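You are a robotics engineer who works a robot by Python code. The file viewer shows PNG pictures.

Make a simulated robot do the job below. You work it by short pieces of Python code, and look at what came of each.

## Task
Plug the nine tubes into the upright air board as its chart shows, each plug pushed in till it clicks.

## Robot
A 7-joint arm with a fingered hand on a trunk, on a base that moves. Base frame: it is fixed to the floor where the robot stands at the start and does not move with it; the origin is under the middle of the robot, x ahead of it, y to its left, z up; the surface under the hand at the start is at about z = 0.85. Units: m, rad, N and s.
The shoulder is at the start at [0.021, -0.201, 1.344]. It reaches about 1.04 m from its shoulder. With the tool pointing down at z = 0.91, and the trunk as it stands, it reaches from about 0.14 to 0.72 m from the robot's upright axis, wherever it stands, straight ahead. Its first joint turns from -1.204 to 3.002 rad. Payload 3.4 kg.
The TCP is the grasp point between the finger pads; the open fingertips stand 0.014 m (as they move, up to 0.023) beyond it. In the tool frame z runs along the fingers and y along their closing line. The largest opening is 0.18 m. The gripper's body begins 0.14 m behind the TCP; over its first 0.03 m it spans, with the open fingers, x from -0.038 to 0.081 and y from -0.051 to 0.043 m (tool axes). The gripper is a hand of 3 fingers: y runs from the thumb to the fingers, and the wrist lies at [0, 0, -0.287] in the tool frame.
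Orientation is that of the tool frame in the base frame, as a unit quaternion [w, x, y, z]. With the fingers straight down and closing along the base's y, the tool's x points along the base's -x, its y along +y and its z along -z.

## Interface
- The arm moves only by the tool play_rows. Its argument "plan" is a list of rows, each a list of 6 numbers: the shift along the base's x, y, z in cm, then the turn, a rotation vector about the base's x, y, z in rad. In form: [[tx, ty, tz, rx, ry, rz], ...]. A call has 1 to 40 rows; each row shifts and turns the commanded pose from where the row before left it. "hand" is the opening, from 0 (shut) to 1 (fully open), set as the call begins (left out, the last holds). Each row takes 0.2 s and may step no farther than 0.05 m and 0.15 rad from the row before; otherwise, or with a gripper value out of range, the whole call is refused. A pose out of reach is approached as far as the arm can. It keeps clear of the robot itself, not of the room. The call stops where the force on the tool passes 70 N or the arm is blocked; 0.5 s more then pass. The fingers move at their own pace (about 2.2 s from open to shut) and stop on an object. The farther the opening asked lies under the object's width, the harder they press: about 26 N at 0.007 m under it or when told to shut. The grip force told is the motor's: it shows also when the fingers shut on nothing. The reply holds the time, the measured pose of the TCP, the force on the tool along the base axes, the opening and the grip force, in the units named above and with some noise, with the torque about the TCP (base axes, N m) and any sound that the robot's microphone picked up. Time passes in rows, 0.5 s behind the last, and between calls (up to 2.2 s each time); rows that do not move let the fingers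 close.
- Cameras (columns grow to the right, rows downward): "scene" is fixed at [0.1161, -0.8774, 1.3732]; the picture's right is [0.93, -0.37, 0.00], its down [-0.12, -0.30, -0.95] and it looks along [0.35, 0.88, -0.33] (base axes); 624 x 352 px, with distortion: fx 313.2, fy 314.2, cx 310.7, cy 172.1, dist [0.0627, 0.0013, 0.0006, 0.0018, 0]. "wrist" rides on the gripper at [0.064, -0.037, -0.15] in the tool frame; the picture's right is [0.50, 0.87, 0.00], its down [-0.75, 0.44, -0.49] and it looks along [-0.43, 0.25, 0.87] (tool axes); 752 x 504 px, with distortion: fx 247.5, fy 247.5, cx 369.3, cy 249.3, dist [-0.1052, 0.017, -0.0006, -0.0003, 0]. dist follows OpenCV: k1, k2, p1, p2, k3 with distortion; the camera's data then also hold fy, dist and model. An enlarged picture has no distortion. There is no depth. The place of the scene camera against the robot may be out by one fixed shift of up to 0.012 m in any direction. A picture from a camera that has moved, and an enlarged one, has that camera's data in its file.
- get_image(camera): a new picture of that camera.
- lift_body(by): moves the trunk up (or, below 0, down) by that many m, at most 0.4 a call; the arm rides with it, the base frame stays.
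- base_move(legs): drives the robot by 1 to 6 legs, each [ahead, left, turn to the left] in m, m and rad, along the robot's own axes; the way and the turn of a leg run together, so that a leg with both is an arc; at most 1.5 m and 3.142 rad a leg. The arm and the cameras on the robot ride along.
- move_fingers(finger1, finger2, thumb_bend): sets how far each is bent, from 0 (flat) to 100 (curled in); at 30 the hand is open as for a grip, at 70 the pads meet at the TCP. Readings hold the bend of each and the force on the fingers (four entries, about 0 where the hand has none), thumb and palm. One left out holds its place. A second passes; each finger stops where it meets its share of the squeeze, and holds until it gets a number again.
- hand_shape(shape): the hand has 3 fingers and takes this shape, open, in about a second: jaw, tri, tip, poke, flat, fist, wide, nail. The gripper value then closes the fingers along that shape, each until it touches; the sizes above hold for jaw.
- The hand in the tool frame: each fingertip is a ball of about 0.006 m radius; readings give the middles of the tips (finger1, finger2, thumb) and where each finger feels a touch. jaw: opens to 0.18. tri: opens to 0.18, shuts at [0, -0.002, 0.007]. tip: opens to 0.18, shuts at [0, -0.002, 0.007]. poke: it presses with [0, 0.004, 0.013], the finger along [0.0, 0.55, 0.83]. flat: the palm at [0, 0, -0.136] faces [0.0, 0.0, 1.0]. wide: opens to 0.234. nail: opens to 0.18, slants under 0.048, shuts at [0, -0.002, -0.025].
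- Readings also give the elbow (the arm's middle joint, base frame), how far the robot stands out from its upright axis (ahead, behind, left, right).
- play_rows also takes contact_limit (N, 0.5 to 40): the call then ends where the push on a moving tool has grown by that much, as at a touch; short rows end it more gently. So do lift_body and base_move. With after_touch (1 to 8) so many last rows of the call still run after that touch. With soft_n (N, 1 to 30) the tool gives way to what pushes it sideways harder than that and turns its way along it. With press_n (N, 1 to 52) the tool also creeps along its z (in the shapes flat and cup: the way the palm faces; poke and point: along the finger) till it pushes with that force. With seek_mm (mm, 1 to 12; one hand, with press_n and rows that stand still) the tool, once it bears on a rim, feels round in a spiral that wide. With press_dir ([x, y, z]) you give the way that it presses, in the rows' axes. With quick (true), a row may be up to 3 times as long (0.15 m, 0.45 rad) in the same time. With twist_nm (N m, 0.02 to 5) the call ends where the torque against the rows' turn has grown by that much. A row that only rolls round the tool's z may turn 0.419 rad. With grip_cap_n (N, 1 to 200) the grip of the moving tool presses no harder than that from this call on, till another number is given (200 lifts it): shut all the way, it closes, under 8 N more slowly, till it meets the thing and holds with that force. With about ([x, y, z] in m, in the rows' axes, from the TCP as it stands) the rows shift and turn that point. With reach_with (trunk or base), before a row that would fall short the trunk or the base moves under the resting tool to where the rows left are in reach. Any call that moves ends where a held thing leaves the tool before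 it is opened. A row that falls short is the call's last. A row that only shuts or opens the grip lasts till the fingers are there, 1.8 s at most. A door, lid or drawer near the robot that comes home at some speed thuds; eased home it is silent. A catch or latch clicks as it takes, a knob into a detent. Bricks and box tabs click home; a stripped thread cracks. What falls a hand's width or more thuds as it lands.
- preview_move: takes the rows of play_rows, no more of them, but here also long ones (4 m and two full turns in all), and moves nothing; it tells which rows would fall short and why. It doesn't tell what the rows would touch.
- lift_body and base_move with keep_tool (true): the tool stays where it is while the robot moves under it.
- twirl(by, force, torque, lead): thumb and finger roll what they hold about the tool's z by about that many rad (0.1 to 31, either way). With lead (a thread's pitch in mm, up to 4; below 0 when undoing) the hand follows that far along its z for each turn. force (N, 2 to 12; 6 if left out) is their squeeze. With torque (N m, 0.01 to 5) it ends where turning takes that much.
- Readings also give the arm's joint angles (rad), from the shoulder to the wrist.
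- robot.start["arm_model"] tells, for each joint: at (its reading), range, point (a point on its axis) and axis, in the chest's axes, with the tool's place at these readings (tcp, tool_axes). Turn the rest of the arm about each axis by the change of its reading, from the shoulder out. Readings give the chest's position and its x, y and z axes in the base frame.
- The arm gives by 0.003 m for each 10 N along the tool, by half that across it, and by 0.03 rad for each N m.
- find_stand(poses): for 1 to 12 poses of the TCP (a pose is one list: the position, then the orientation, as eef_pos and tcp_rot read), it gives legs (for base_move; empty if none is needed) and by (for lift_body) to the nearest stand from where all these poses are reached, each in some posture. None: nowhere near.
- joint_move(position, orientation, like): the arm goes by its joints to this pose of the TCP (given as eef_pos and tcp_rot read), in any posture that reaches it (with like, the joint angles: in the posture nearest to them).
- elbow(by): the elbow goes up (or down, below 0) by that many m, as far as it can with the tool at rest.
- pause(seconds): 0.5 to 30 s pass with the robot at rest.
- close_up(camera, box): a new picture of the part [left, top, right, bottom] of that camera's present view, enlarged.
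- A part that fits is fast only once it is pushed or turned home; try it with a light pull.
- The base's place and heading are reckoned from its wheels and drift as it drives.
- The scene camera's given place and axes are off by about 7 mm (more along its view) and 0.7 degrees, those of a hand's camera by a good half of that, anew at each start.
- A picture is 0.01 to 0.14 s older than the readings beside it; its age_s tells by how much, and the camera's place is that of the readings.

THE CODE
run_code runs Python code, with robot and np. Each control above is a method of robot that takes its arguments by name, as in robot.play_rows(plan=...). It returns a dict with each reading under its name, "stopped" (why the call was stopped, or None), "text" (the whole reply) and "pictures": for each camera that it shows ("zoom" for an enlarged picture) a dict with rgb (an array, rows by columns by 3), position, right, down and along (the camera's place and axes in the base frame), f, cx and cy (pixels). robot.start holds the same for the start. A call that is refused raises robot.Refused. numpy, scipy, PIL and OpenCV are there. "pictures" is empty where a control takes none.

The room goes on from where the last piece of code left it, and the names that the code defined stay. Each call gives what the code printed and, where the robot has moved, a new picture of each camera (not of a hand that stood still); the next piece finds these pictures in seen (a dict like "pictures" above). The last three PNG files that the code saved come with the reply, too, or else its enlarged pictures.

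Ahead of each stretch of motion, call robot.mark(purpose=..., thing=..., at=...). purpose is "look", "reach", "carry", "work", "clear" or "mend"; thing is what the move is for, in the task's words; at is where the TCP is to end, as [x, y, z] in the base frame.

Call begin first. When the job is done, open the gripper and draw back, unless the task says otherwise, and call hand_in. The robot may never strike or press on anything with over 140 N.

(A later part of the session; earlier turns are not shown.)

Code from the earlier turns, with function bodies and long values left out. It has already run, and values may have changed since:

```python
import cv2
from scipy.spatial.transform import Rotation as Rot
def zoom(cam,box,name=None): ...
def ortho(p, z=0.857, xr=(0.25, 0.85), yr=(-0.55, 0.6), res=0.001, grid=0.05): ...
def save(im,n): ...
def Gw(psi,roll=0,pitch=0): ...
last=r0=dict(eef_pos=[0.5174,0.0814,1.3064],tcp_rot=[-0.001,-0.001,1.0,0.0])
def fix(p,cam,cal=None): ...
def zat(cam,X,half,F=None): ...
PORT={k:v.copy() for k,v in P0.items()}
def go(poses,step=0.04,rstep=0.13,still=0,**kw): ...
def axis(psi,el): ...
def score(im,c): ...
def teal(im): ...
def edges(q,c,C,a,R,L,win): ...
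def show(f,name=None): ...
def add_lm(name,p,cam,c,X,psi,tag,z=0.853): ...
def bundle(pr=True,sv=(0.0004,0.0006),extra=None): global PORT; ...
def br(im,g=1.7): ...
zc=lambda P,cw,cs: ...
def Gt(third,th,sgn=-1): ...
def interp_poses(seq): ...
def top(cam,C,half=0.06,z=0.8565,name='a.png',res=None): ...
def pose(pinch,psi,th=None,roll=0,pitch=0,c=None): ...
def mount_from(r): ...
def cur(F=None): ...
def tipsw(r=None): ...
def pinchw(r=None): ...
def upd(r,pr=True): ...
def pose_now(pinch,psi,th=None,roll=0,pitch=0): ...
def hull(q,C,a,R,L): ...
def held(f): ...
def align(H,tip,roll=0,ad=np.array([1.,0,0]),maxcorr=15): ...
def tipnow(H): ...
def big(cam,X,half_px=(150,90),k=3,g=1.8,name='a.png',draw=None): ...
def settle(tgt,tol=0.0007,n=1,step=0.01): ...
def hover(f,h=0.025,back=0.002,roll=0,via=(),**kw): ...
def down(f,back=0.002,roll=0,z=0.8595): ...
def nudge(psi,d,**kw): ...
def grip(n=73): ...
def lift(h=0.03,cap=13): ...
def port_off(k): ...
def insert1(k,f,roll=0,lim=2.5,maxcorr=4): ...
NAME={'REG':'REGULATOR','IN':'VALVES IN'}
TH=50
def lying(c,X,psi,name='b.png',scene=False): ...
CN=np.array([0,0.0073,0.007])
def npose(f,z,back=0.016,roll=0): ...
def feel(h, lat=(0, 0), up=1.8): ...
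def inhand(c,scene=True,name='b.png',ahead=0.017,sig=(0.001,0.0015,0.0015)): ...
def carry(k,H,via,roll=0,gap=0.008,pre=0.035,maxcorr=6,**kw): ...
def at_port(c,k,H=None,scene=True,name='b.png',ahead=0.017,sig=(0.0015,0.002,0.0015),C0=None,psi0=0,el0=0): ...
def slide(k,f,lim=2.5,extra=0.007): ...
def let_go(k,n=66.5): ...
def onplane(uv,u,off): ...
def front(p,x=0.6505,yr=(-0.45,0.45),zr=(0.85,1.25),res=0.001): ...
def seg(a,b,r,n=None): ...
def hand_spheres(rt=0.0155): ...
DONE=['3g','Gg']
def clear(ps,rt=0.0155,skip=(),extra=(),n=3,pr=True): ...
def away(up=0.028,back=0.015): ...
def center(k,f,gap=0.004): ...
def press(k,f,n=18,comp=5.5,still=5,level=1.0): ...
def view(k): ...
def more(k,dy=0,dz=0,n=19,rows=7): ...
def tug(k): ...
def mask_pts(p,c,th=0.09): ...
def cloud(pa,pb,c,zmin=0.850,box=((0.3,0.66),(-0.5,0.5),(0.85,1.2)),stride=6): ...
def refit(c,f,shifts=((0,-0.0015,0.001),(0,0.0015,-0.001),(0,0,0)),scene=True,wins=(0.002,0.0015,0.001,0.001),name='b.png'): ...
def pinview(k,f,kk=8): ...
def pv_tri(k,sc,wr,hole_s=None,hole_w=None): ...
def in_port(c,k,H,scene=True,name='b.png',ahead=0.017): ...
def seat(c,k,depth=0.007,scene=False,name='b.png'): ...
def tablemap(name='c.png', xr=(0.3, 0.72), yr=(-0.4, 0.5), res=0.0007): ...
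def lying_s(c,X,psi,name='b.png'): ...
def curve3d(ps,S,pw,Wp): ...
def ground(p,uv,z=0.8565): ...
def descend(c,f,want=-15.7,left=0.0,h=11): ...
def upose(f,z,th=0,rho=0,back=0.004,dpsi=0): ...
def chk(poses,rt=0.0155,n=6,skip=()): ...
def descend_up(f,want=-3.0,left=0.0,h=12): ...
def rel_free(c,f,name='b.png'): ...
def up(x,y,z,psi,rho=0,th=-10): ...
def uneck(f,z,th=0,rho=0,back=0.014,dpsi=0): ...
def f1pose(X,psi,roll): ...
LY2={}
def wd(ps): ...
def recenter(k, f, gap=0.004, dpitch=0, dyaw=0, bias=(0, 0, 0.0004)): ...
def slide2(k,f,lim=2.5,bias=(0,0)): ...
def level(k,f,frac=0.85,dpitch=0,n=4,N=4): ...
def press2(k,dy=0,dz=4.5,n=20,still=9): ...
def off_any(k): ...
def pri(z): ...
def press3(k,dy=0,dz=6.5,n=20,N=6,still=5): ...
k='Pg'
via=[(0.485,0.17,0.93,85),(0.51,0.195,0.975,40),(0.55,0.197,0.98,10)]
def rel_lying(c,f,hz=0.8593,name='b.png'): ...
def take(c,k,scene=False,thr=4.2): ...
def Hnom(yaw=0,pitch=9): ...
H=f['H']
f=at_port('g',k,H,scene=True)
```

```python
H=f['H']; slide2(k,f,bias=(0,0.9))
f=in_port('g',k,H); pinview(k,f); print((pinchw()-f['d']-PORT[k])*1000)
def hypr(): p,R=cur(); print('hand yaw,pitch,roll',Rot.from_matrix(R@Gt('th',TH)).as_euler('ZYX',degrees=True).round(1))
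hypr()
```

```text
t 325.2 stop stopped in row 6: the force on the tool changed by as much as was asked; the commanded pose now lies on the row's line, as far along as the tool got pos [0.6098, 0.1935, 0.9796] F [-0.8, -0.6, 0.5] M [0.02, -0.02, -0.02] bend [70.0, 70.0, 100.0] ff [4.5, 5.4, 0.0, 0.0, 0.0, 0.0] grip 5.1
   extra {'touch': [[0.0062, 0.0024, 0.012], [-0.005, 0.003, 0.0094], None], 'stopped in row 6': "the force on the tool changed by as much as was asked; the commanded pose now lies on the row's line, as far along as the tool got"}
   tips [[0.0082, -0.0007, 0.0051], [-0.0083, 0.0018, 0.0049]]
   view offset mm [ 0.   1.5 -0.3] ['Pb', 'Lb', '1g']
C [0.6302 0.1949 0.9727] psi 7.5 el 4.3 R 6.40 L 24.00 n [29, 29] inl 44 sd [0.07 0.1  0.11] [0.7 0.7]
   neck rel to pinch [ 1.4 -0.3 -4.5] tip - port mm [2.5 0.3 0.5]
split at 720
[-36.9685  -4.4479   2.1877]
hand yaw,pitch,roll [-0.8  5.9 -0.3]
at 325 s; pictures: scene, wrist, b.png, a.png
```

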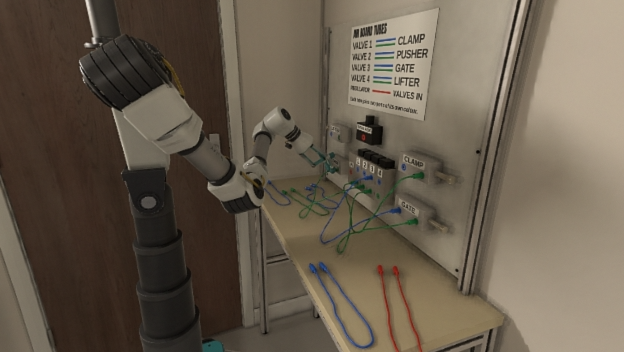

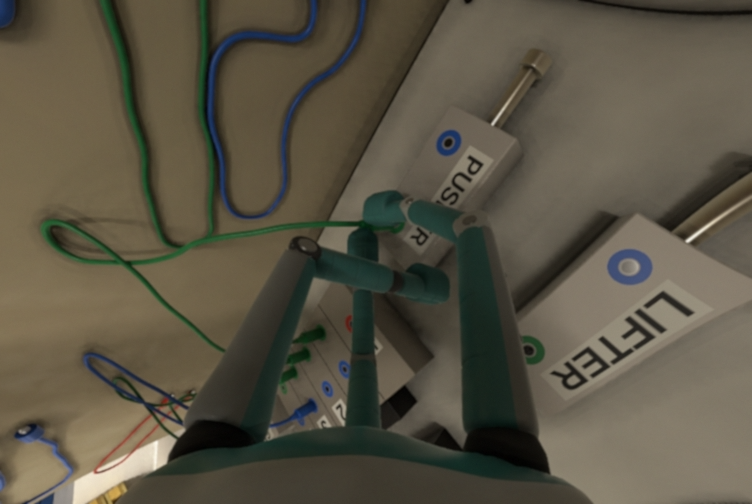

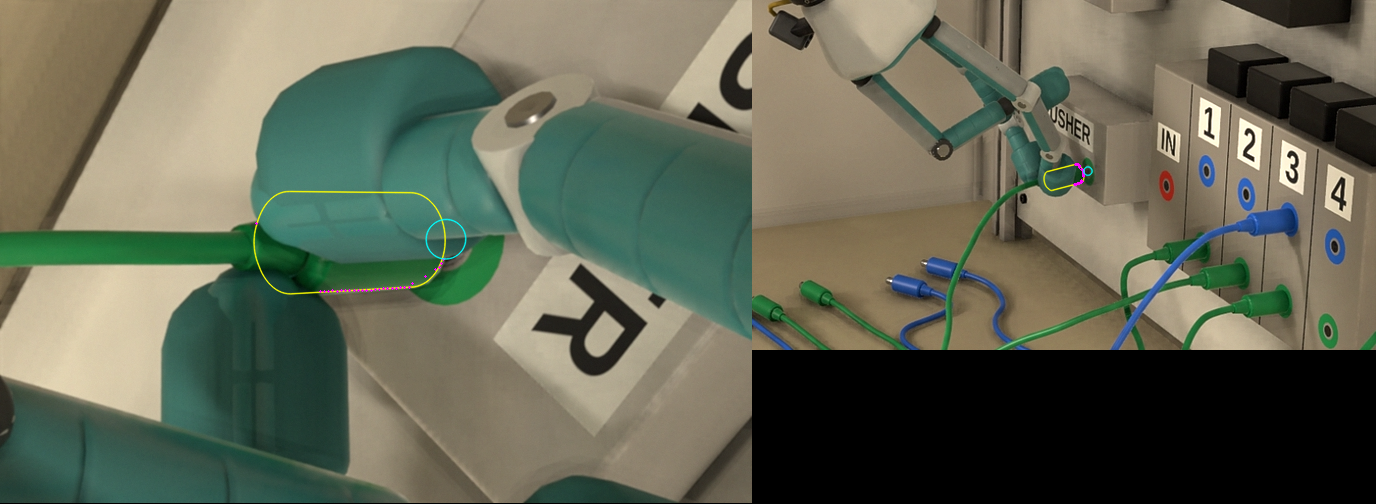

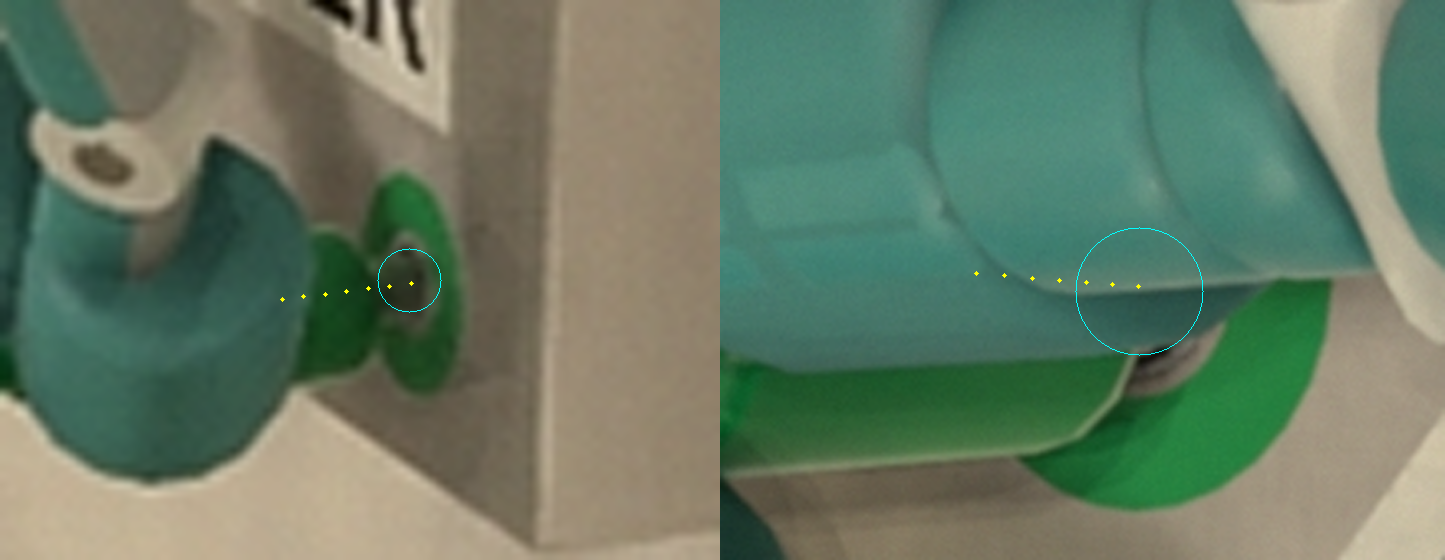

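```python
upd(robot.play_rows(plan=[[0,0.14,0,0,0,0]]*3,press_n=4,press_dir=[1,0,0])); print(last['fingertips'][:2],(pinchw()-f['d']-PORT[k])*1000)
view(k)
```

```text
t 326.1 stop None pos [0.6103, 0.1972, 0.978] F [-2.9, -0.7, -0.1] M [0.01, 0.02, -0.03] bend [70.0, 70.0, 100.0] ff [4.5, 6.1, 0.1, 0.0, 0.0, 0.0] grip 5.4
   extra {'touch': [[0.0066, 0.0021, 0.012], [-0.0061, 0.0027, 0.0109], None]}
[[0.0082, -0.0007, 0.0051], [-0.0083, 0.0001, 0.0048]] [-36.0875  -0.5501   2.9783]
at 326 s; pictures: scene, wrist, a.png, b.png
```

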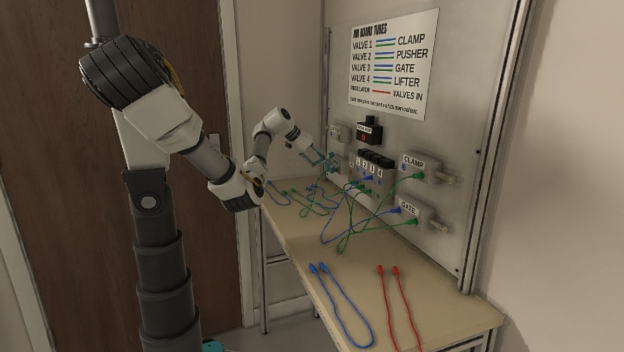

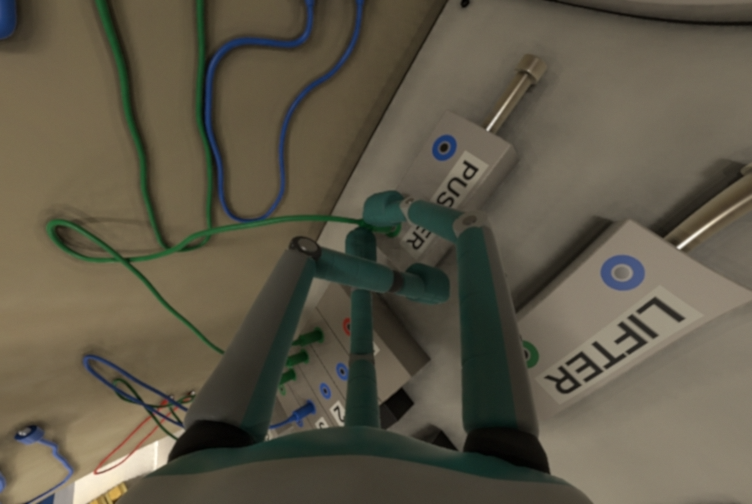

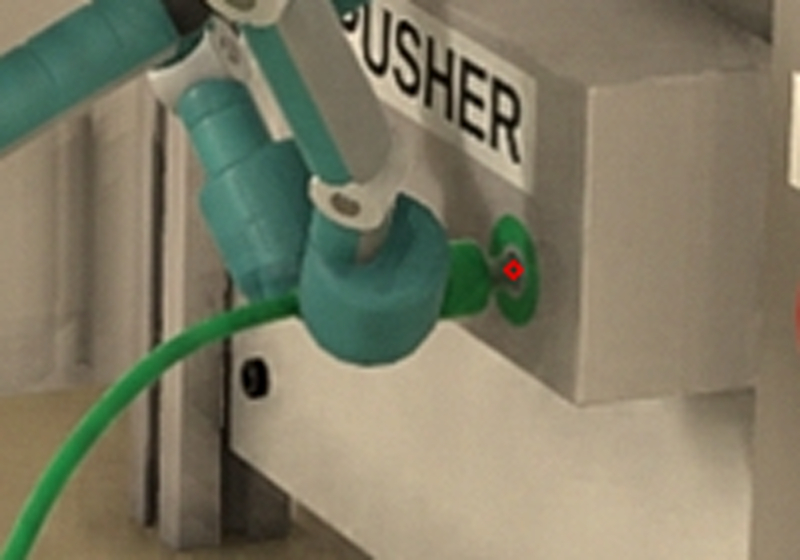

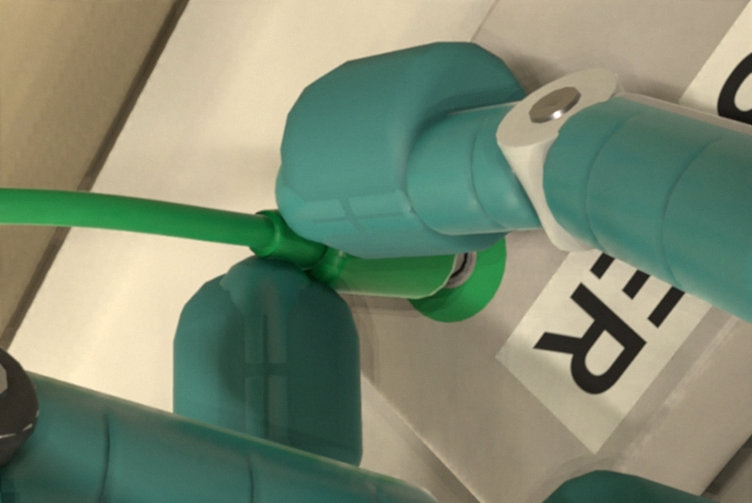

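```python
h=press3(k,dy=0.3,dz=4.0,N=6,still=5); print(h); view(k)
```

```text
t 328.6 stop None pos [0.6256, 0.1997, 0.985] F [-11.46, -0.09, 0.48] M [-0.03, 0.12, -0.01] bend [71.0, 71.0, 100.0] ff [7.1, 9.5, 0.0, 0.0, 0.1, 0.0] grip 8.3
   extra {'touch': [[0.0036, -0.0038, 0.0082], [-0.007, -0.0053, 0.007], None], 'heard': 'snap'}
   tips [[0.0067, -0.0052, 0.0031], [-0.0104, -0.0058, 0.0028]] pinch-port [-25.7   0.3   4.7]
snap
at 329 s; pictures: scene, wrist, a.png, b.png
```

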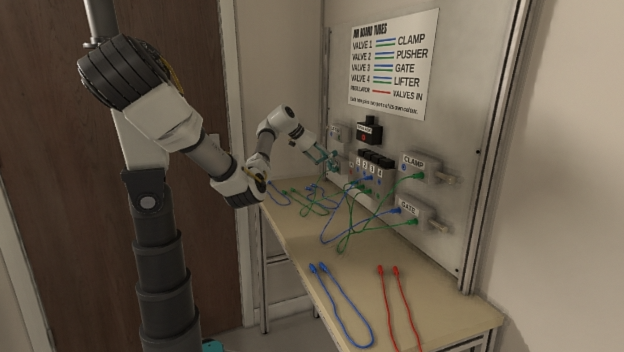

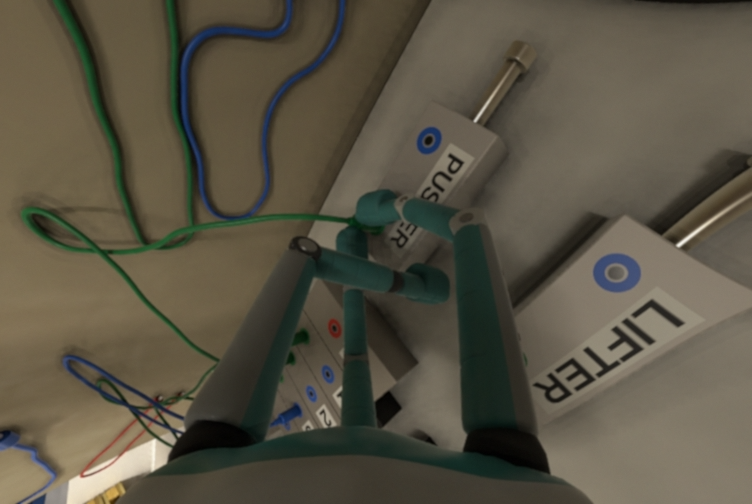

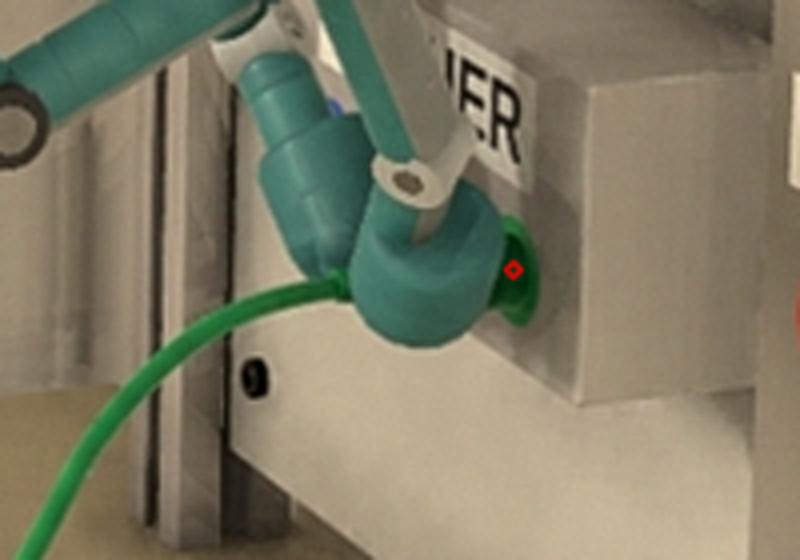

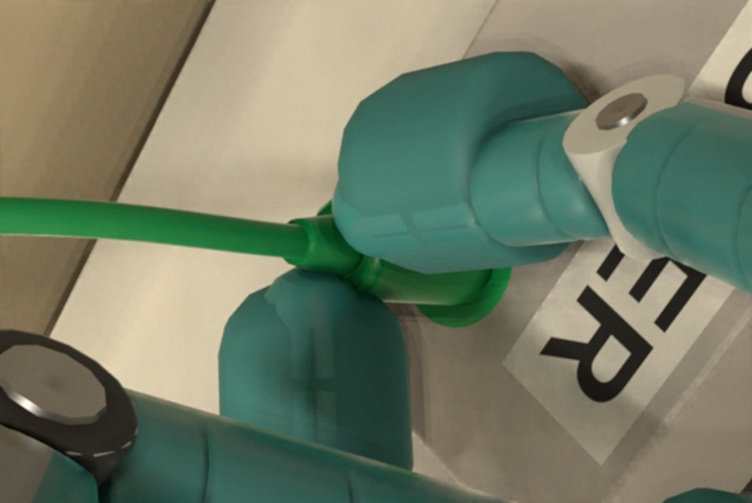

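```python
tug(k); let_go(k); DONE.append(k)
save(br(zat('wrist',PORT[k]-[0.015,0,0],0.025)['rgb']),'b.png')
a=tablemap()
p=fix(zoom('scene',[245,165,385,255]),'scene'); p['rgb']=br(p['rgb'],1.5)
save(ortho(p,z=0.854,xr=(0.33,0.72),yr=(-0.2,0.5),res=0.0005),'a.png')
```

```text
t 329.9 stop None pos [0.6079, 0.1984, 0.9794] F [0.53, -0.19, 1.49] M [0.0, 0.0, 0.02] bend [71.0, 70.0, 100.0] ff [0.5, 1.0, 0.0, 0.0, 0.0, 0.0] grip 1.2
   extra {'touch': [[0.0002, 0.0054, 0.0097], [-0.004, 0.0044, 0.0111], None]}
   tips [[0.0027, 0.0033, 0.005], [-0.0071, 0.0033, 0.0047]] pinch-port [-35.6  -0.7   4.6]
t 330.9 stop None pos [0.6071, 0.1985, 0.9789] F [-0.05, 0.07, 0.24] M [-0.02, -0.01, -0.01] bend [66.0, 66.0, 100.0] ff [0.0, 0.0, 0.1, 0.1, 0.1, 0.1] grip 0.0
at 331 s; pictures: scene, wrist, b.png, c.png, a.png
```

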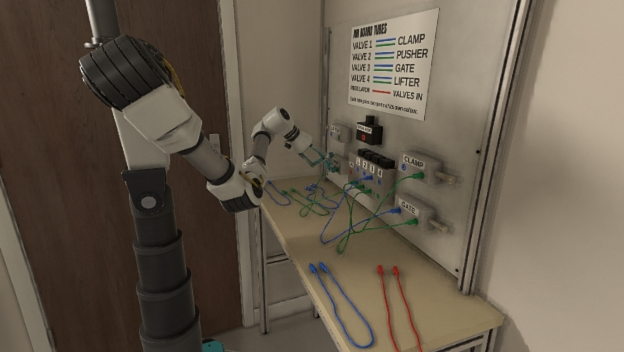

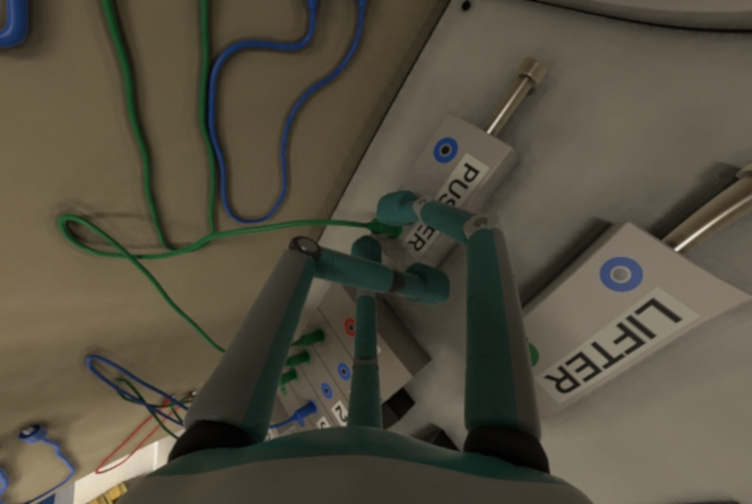

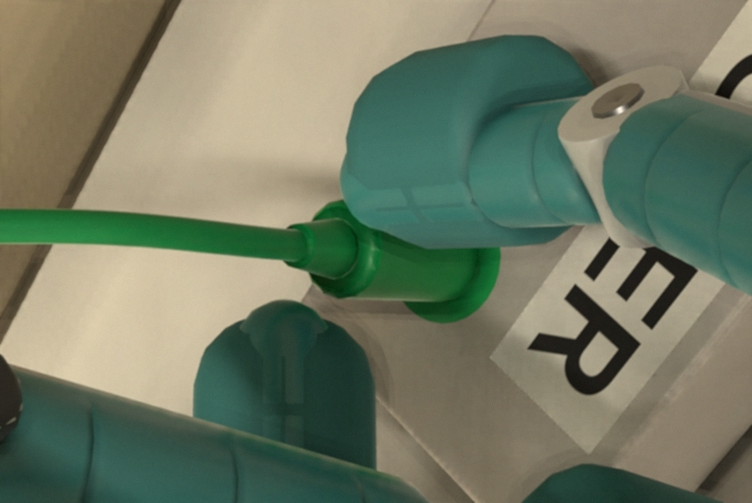

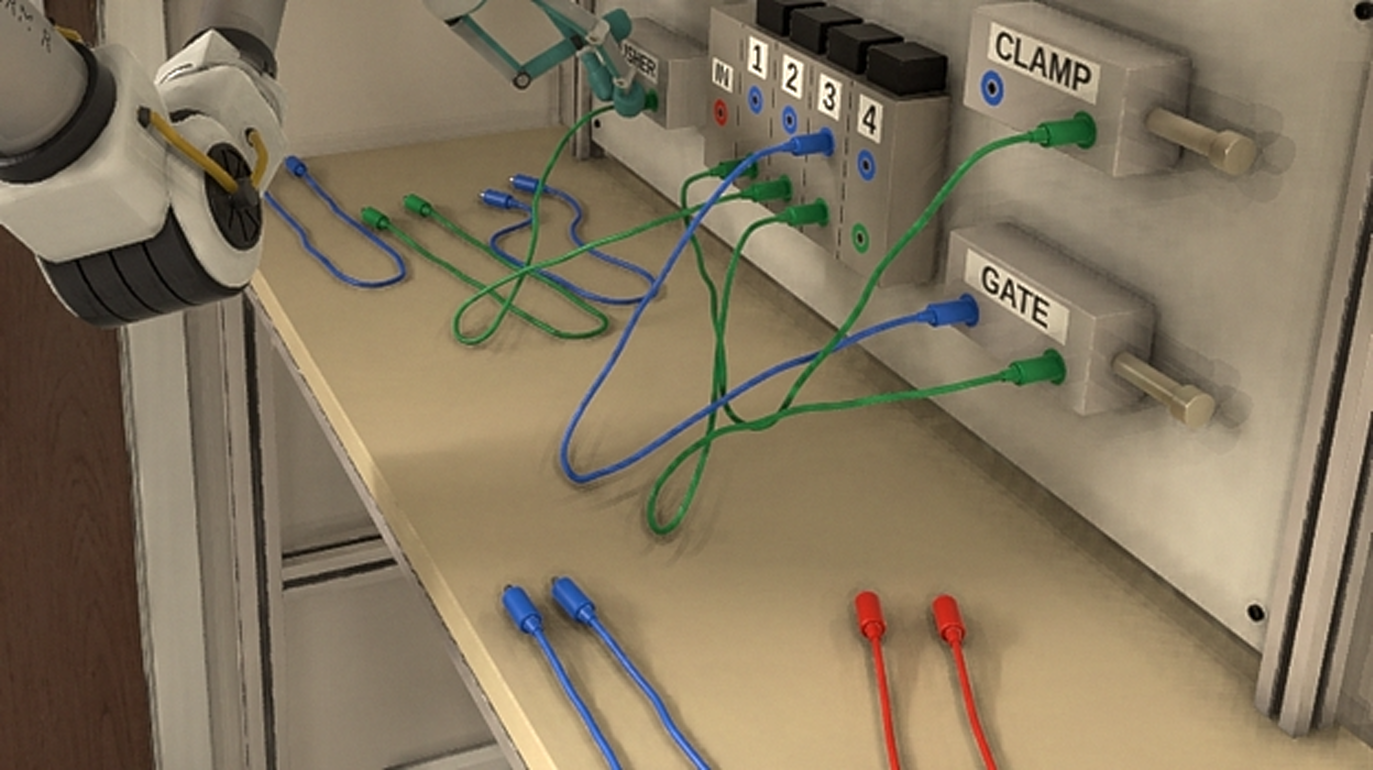

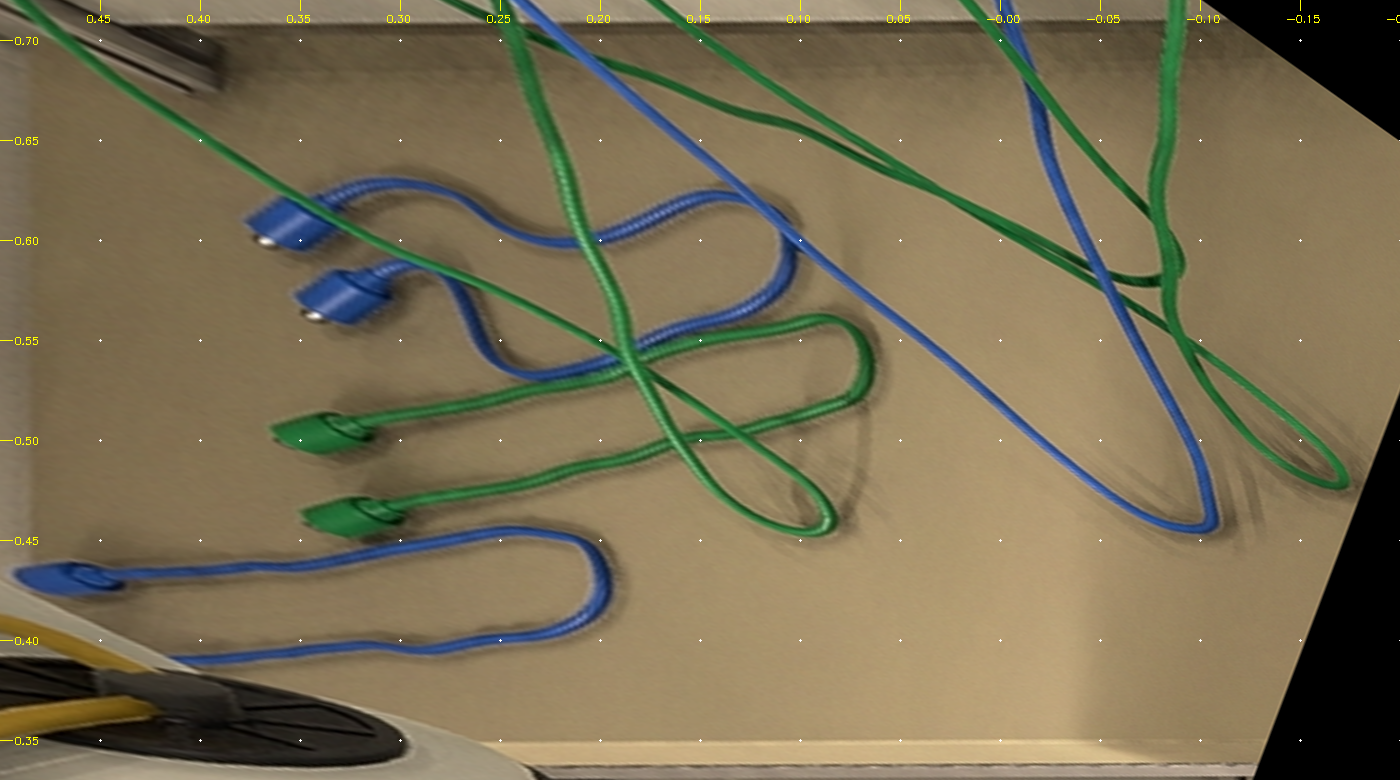

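```python
g4b=LY2['G4b']; g4b=lying_s('g',g4b['C'],105,'a.png'); g4b['psi']=107
G=g4b['C']-axis(np.radians(107),0)*0.0158; G[2]=0.8595
for ps_ in (98,101,104,107):
    for r_ in (0,-3):
        print(ps_,r_,end=''); clear(pose(G,ps_,roll=r_,c=CN))
Hn=Hnom(0,9)
for r_ in (0,8,12,16):
    print(r_,end=''); clear(align(Hn,PORT['4g']+[0.018,0,0.005],r_,maxcorr=5),rt=0.0095,n=4)
Gh=G.copy(); Gh[2]=0.895
poses=away()+[pose((0.545,0.25,1.01),35),pose((0.51,0.31,0.96),82),pose(Gh,101,roll=-3,c=CN)]
chk(poses)
```

```text
C [0.5018 0.3318 0.8565] psi 101.8 el -0.0 R 6.39 L 24.00 n [113] inl 48 sd [0.05 0.13 0.02] [0.3 0.1]
98 0   clear [(21, 'Pgtube', 'palm'), (39, '1gtube', 'wrist'), (48, 'Pgplug', 'palm')]
98 -3   clear [(27, 'Pgtube', 'palm'), (44, '1gtube', 'wrist'), (54, 'Pgplug', 'palm')]
101 0   clear [(14, 'Pgtube', 'palm'), (34, '1gtube', 'wrist'), (41, 'Pgplug', 'palm')]
101 -3   clear [(20, 'Pgtube', 'palm'), (38, '1gtube', 'wrist'), (46, 'Pgplug', 'palm')]
104 0   clear [(7, 'Pgtube', 'palm'), (30, '1gtube', 'wrist'), (30, 'valve', 'wrist')]
104 -3   clear [(13, 'Pgtube', 'palm'), (33, '1gtube', 'wrist'), (39, 'Pgplug', 'palm')]
107 0   clear [(0, 'Pgtube', 'palm'), (18, 'valve', 'wrist'), (26, 'Pgplug', 'palm')]
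107 -3   clear [(5, 'Pgtube', 'palm'), (28, 'valve', 'wrist'), (30, '1gtube', 'wrist')]
0   clear [(-3, '3btube', 'f1mid'), (3, '3bplug', 'f1mid'), (4, 'valve', 'thtip'), (14, '3gplug', 'f1thim')]
8   clear [(4, 'valve', 'thtip'), (5, '3btube', 'f1mid'), (6, '3bplug', 'f1mid'), (17, '3gplug', 'f1thim')]
12   clear [(4, 'valve', 'thtip'), (8, '3bplug', 'f1mid'), (8, '3btube', 'f1mid'), (18, '3gplug', 'f1thim')]
16   clear [(4, 'valve', 'thtip'), (11, '3bplug', 'f1mid'), (12, '3btube', 'f1mid'), (18, '3gplug', 'f1thim')]
   min clearance per leg [3, 16, 24, 58, 24]
   every row is in reach
at 331 s; pictures: scene, wrist, a.png
```

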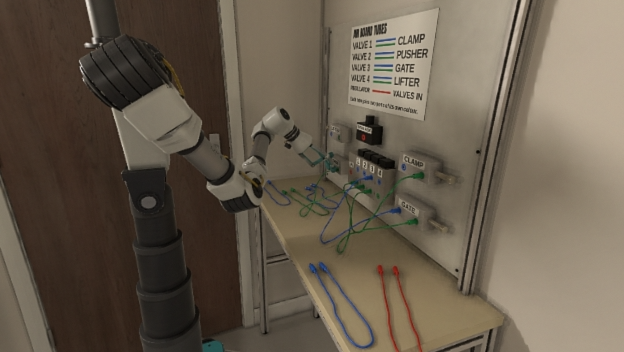

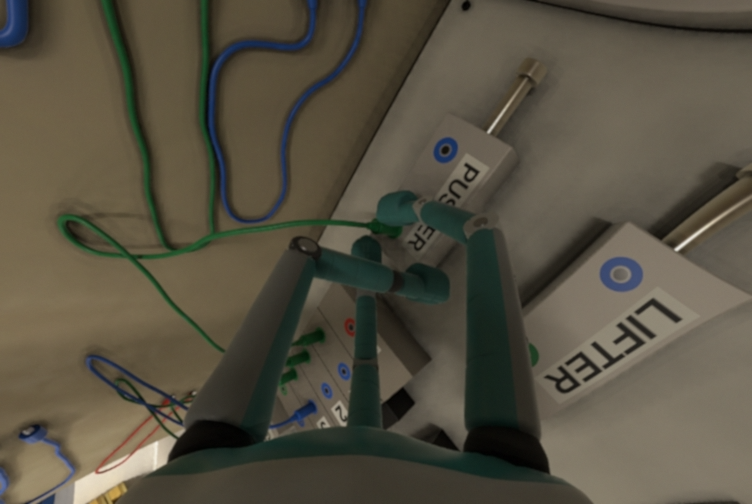

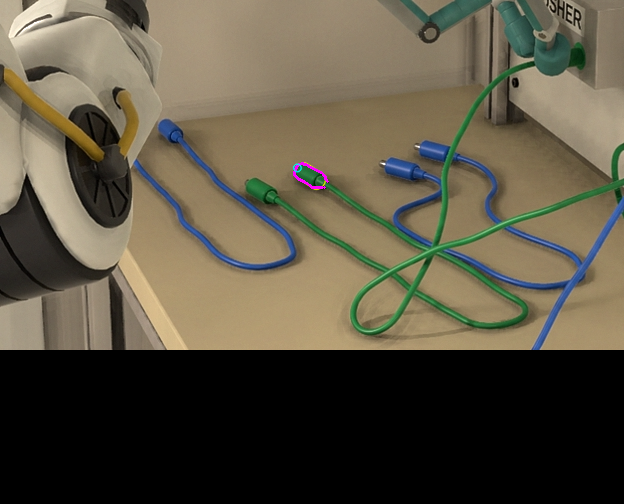

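```python
robot.mark(purpose='reach',thing='inner plug of the last green tube',at=[0.507,0.317,0.86])
go(poses,step=0.04,still=1)
f=lying('g',g4b['C'],105,scene=False)
a=zoom('scene',[270,125,380,215]); save(cv2.resize(br(a['rgb'],1.5),None,fx=2,fy=2,interpolation=cv2.INTER_CUBIC),'a.png')
```

```text
t 334.7 stop None pos [0.5086, 0.3062, 0.8952] F [-0.3, 0.3, -0.3] M [0.0, 0.03, 0.0] bend [66.0, 66.0, 100.0] ff [0.1, 0.1, 0.1, 0.0, 0.1, 0.1] grip 0.0
   err mm [-1.3 -1.6  0.1] deg [ 0.09  0.15 -0.23] q [0.824, 0.079, -1.176, 1.421, 1.307, -0.984, -0.782]
C [0.5001 0.3297 0.8565] psi 105.4 el -0.1 R 6.38 L 24.00 n [109] inl 82 sd [0.03 0.07 0.02] [0.2 0.1]
pinch rel to plug [-15.2  -0.9  39.3]
at 335 s; pictures: scene, wrist, b.png, a.png
```

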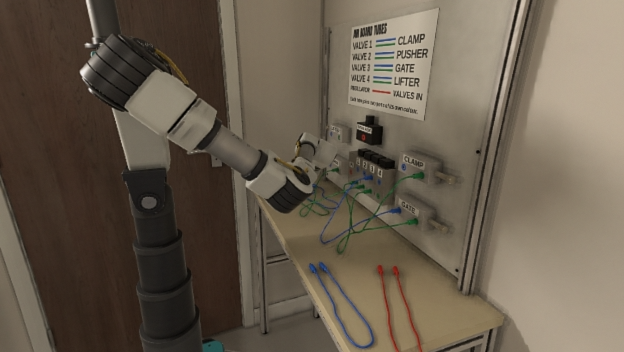

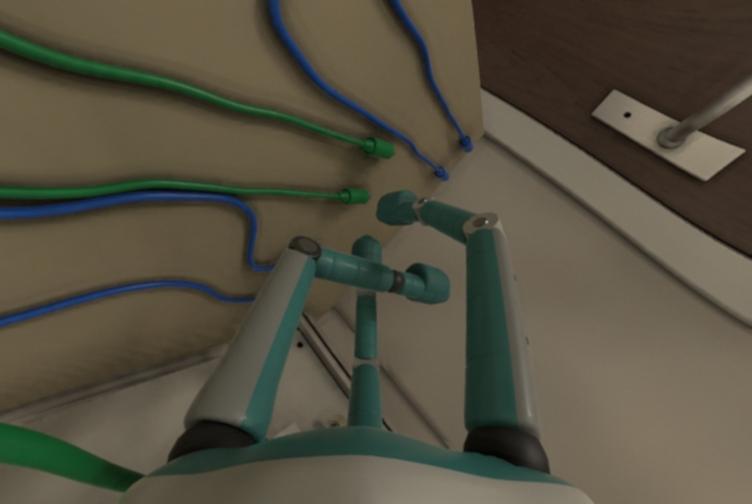

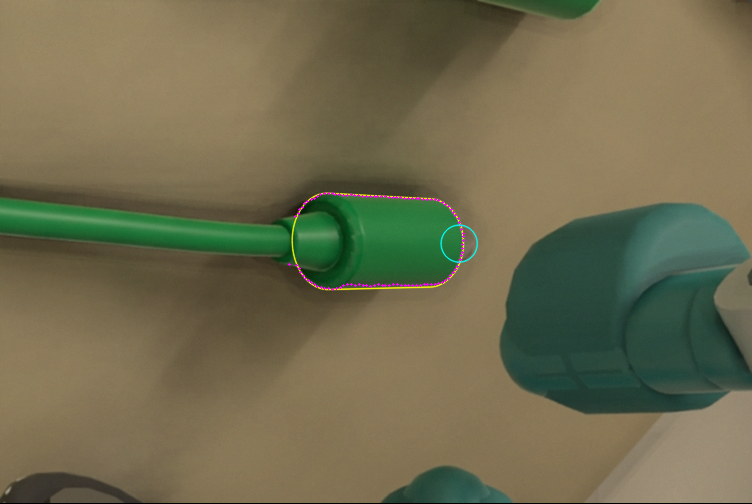

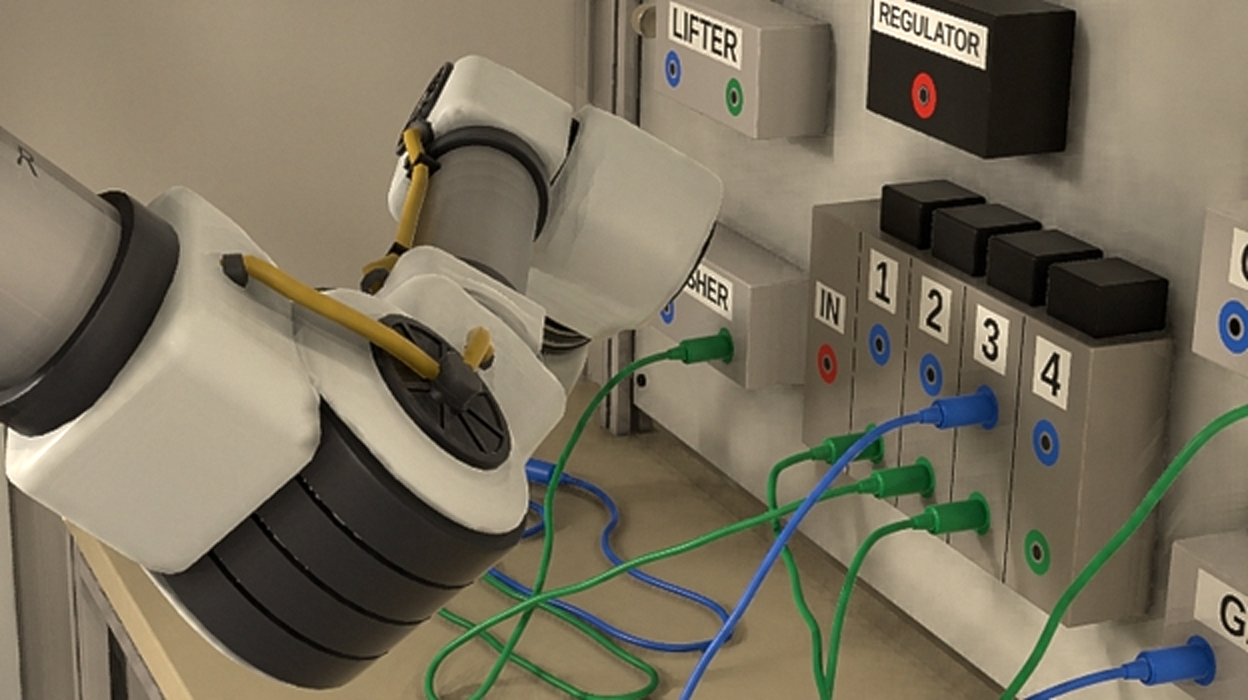

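```python
def pnom(): p,R=cur(); return p+R@np.array([0,0.0078,0.0072])
def descend(c,f,want=-15.7,left=0.0,h=9,maxyaw=7,droll=0):
    pw=pnom(); G=Gw(f['psi']); e=G.T@(pw-f['C'])*1000
    d=G@np.array([want-e[0],left-e[1],0])/10; dz=(h+1-e[2])/10
    p,R=cur(); a=R@Gt('th',TH)[:,0]; dy=np.radians(f['psi'])-np.arctan2(a[1],a[0]); dy=float(np.clip(dy,-np.radians(maxyaw),np.radians(maxyaw)))
    rv=np.array([0,0,dy])+G[:,0]*np.radians(droll)
    rows=[[d[0],d[1],dz*0.6,*rv],[0,0,dz*0.4,0,0,0]]
    upd(robot.play_rows(plan=[[float(x) for x in r] for r in rows],about=[float(x) for x in pw-p]))
    e=G.T@(pnom()-f['C'])*1000; print('   now',e.round(1))
    feel(e[2]-1.0); return rel_lying(c,f)
e=descend('g',f,droll=2)
```

```text
t 335.7 stop None pos [0.5084, 0.3055, 0.8655] F [0.4, 0.4, 0.4] M [-0.01, -0.04, 0.02] bend [66.0, 66.0, 100.0] ff [0.0, 0.0, 0.0, 0.0, 0.1, 0.1] grip 0.0
   now [-14.8  -0.2   9.4]
t 338.9 stop None pos [0.5075, 0.3048, 0.8565] F [-0.9, 1.2, -0.7] M [0.0, 0.0, -0.04] bend [66.0, 66.0, 100.0] ff [0.0, 0.1, 0.0, 0.1, 0.0, 0.0] grip 0.0
   extra {'a touch in row 10; it went on from row 12': ''}
   tips [[0.013, 0.0072, 0.0056], [-0.013, 0.008, 0.008]] [0.8589 0.8584]
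C [0.5009 0.3339 0.8558] psi 106.4 el 0.0 R 6.40 L 24.00 n [67] inl 62 sd [0.04 0.1  0.02] [0.3 0.1]
   pinch rel to plug [-19.3   2.1   2.8] pinch z 0.8586 yaw diff -0.9
at 339 s; pictures: scene, wrist, b.png
```

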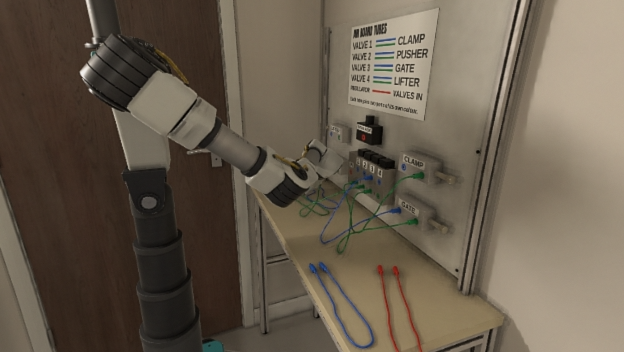

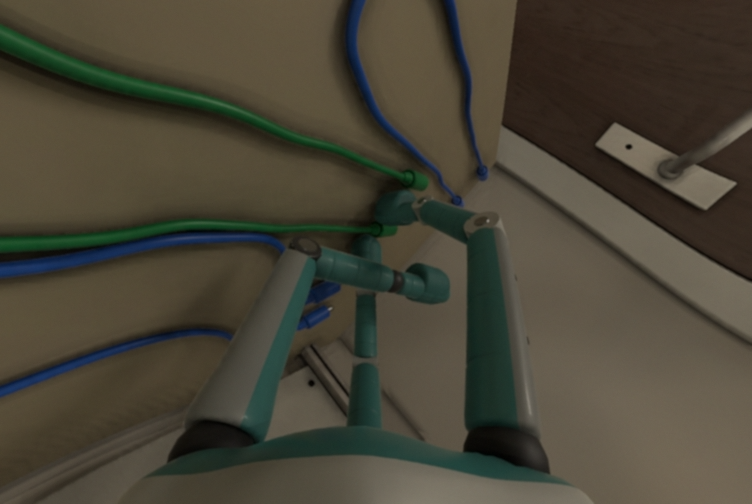

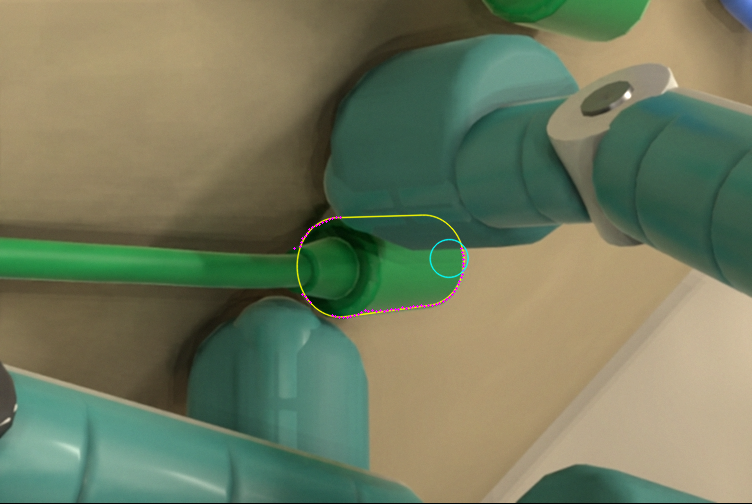

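```python
nudge(106,[2.8,-1.6,0.3])
k='4g'
f=take('g',k); H=f['H']
Hn=Hnom(0,9)
poses=[pose((0.485,0.335,0.95),100),pose((0.47,0.27,1.02),90),pose((0.48,0.10,1.03),62),pose((0.525,-0.04,1.025),25,roll=5),pose((0.555,-0.088,0.995),4,roll=12),align(Hn,PORT[k]-[0.028,0,0],12,maxcorr=5),align(Hn,PORT[k]-[0.011,0,0],12,maxcorr=5)]
print([wd(p_) for p_ in poses]); chk(poses,rt=0.0095)
```

```text
t 339.5 stop None pos [0.51, 0.3076, 0.8574] F [0.4, 0.1, -0.3] M [-0.01, 0.02, 0.01] bend [66.0, 66.0, 100.0] ff [0.0, 0.1, 0.1, 0.0, 0.0, 0.0] grip 0.1
t 340.4 stop None pos [0.5086, 0.3095, 0.8589] F [-0.38, 0.2, 1.0] M [0.07, 0.02, -0.05] bend [69.0, 69.0, 100.0] ff [4.8, 5.5, 0.0, 0.0, 0.1, 0.1] grip 5.7
   extra {'touch': [[0.006, 0.0048, 0.0121], [-0.0069, 0.005, 0.0122], None]}
   tips [[0.0085, 0.0032, 0.0058], [-0.0074, 0.0032, 0.0062]] [0.8577 0.8577]
t 341.6 stop None pos [0.508, 0.3082, 0.8828] F [0.2, 0.3, 0.8] M [-0.01, 0.01, 0.0] bend [69.0, 70.0, 100.0] ff [4.5, 4.6, 0.1, 0.0, 0.0, 0.1] grip 4.3
   extra {'touch': [[0.0061, 0.0046, 0.0115], [-0.0046, 0.0038, 0.0122], None]}
   tips [[0.0091, 0.0013, 0.0063], [-0.008, 0.0017, 0.0055]]
C [0.5028 0.3297 0.8786] psi 106.6 el 3.6 R 6.40 L 24.00 n [34] inl 32 sd [0.18 1.11 0.48] [0.8 0.8]
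   neck rel to pinch mm [-0.   0.3 -1.8] yaw 1.0 pitch 3.5
[0.63, 0.531, 0.389, 0.337, 0.358, 0.399, 0.414]
   min clearance per leg [13, 78, 106, 54, 42, 21, 11]
   every row is in reach
at 342 s; pictures: scene, wrist, b.png
```

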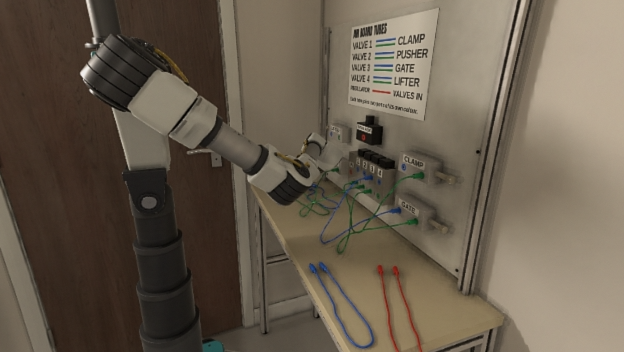

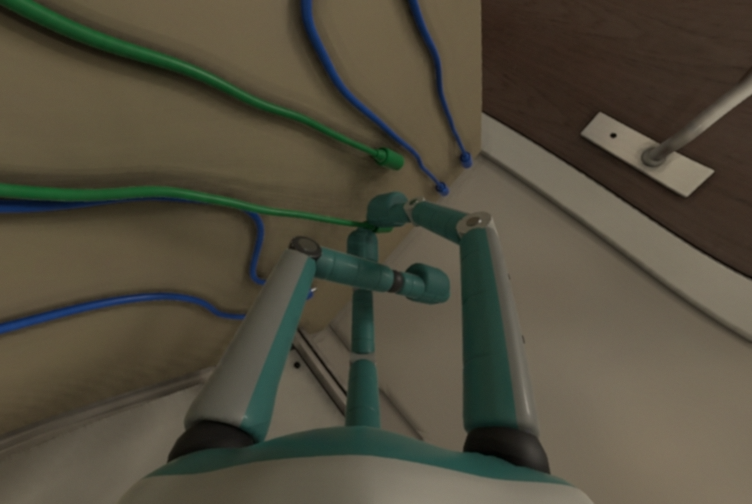

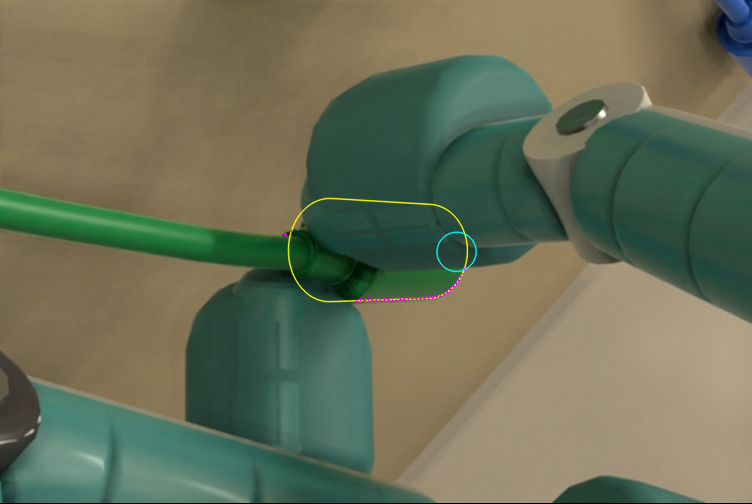

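```python
poses=[pose((0.485,0.34,0.95),100),pose((0.47,0.31,1.04),92),pose((0.49,0.12,1.04),65),pose((0.545,-0.03,1.02),30,roll=5),pose((0.56,-0.086,0.995),5,roll=12)]
print([wd(p_) for p_ in poses])
if chk(poses+[align(Hn,PORT[k]-[0.011,0,0],12,maxcorr=5)],rt=0.0095):
    go(poses,step=0.033,still=1); print(last['fingertips'][:2])
    f=inhand('g',scene=True); H=f['H']
    a=tablemap()
```

```text
[0.632, 0.552, 0.409, 0.366, 0.362]
   min clearance per leg [13, 80, 108, 32, 31, 11]
   every row is in reach
t 347.1 stop None pos [0.548, -0.0853, 0.9942] F [-0.2, -0.2, 0.2] M [0.0, -0.01, 0.0] bend [69.0, 70.0, 100.0] ff [4.7, 4.7, 0.0, 0.0, 0.0, 0.0] grip 4.7
   extra {'touch': [[0.0054, 0.0037, 0.0106], [-0.005, 0.0032, 0.0122], None]}
   err mm [-1.1  1.7 -0.4] deg [ 0.22  0.07 -0.19] q [0.188, 0.52, -0.754, 2.325, -0.028, -1.346, 0.974]
[[0.0095, 0.0035, 0.006], [-0.0079, -0.0005, 0.0058]]
C [ 0.5711 -0.0832  0.9919] psi -5.5 el 14.7 R 6.40 L 24.00 n [37, 38] inl 61 sd [0.1  0.08 0.15] [0.6 1.1]
   neck rel to pinch mm [ 0.6  0.7 -3.9] yaw -6.9 pitch 16.6
at 347 s; pictures: scene, wrist, b.png, c.png
```

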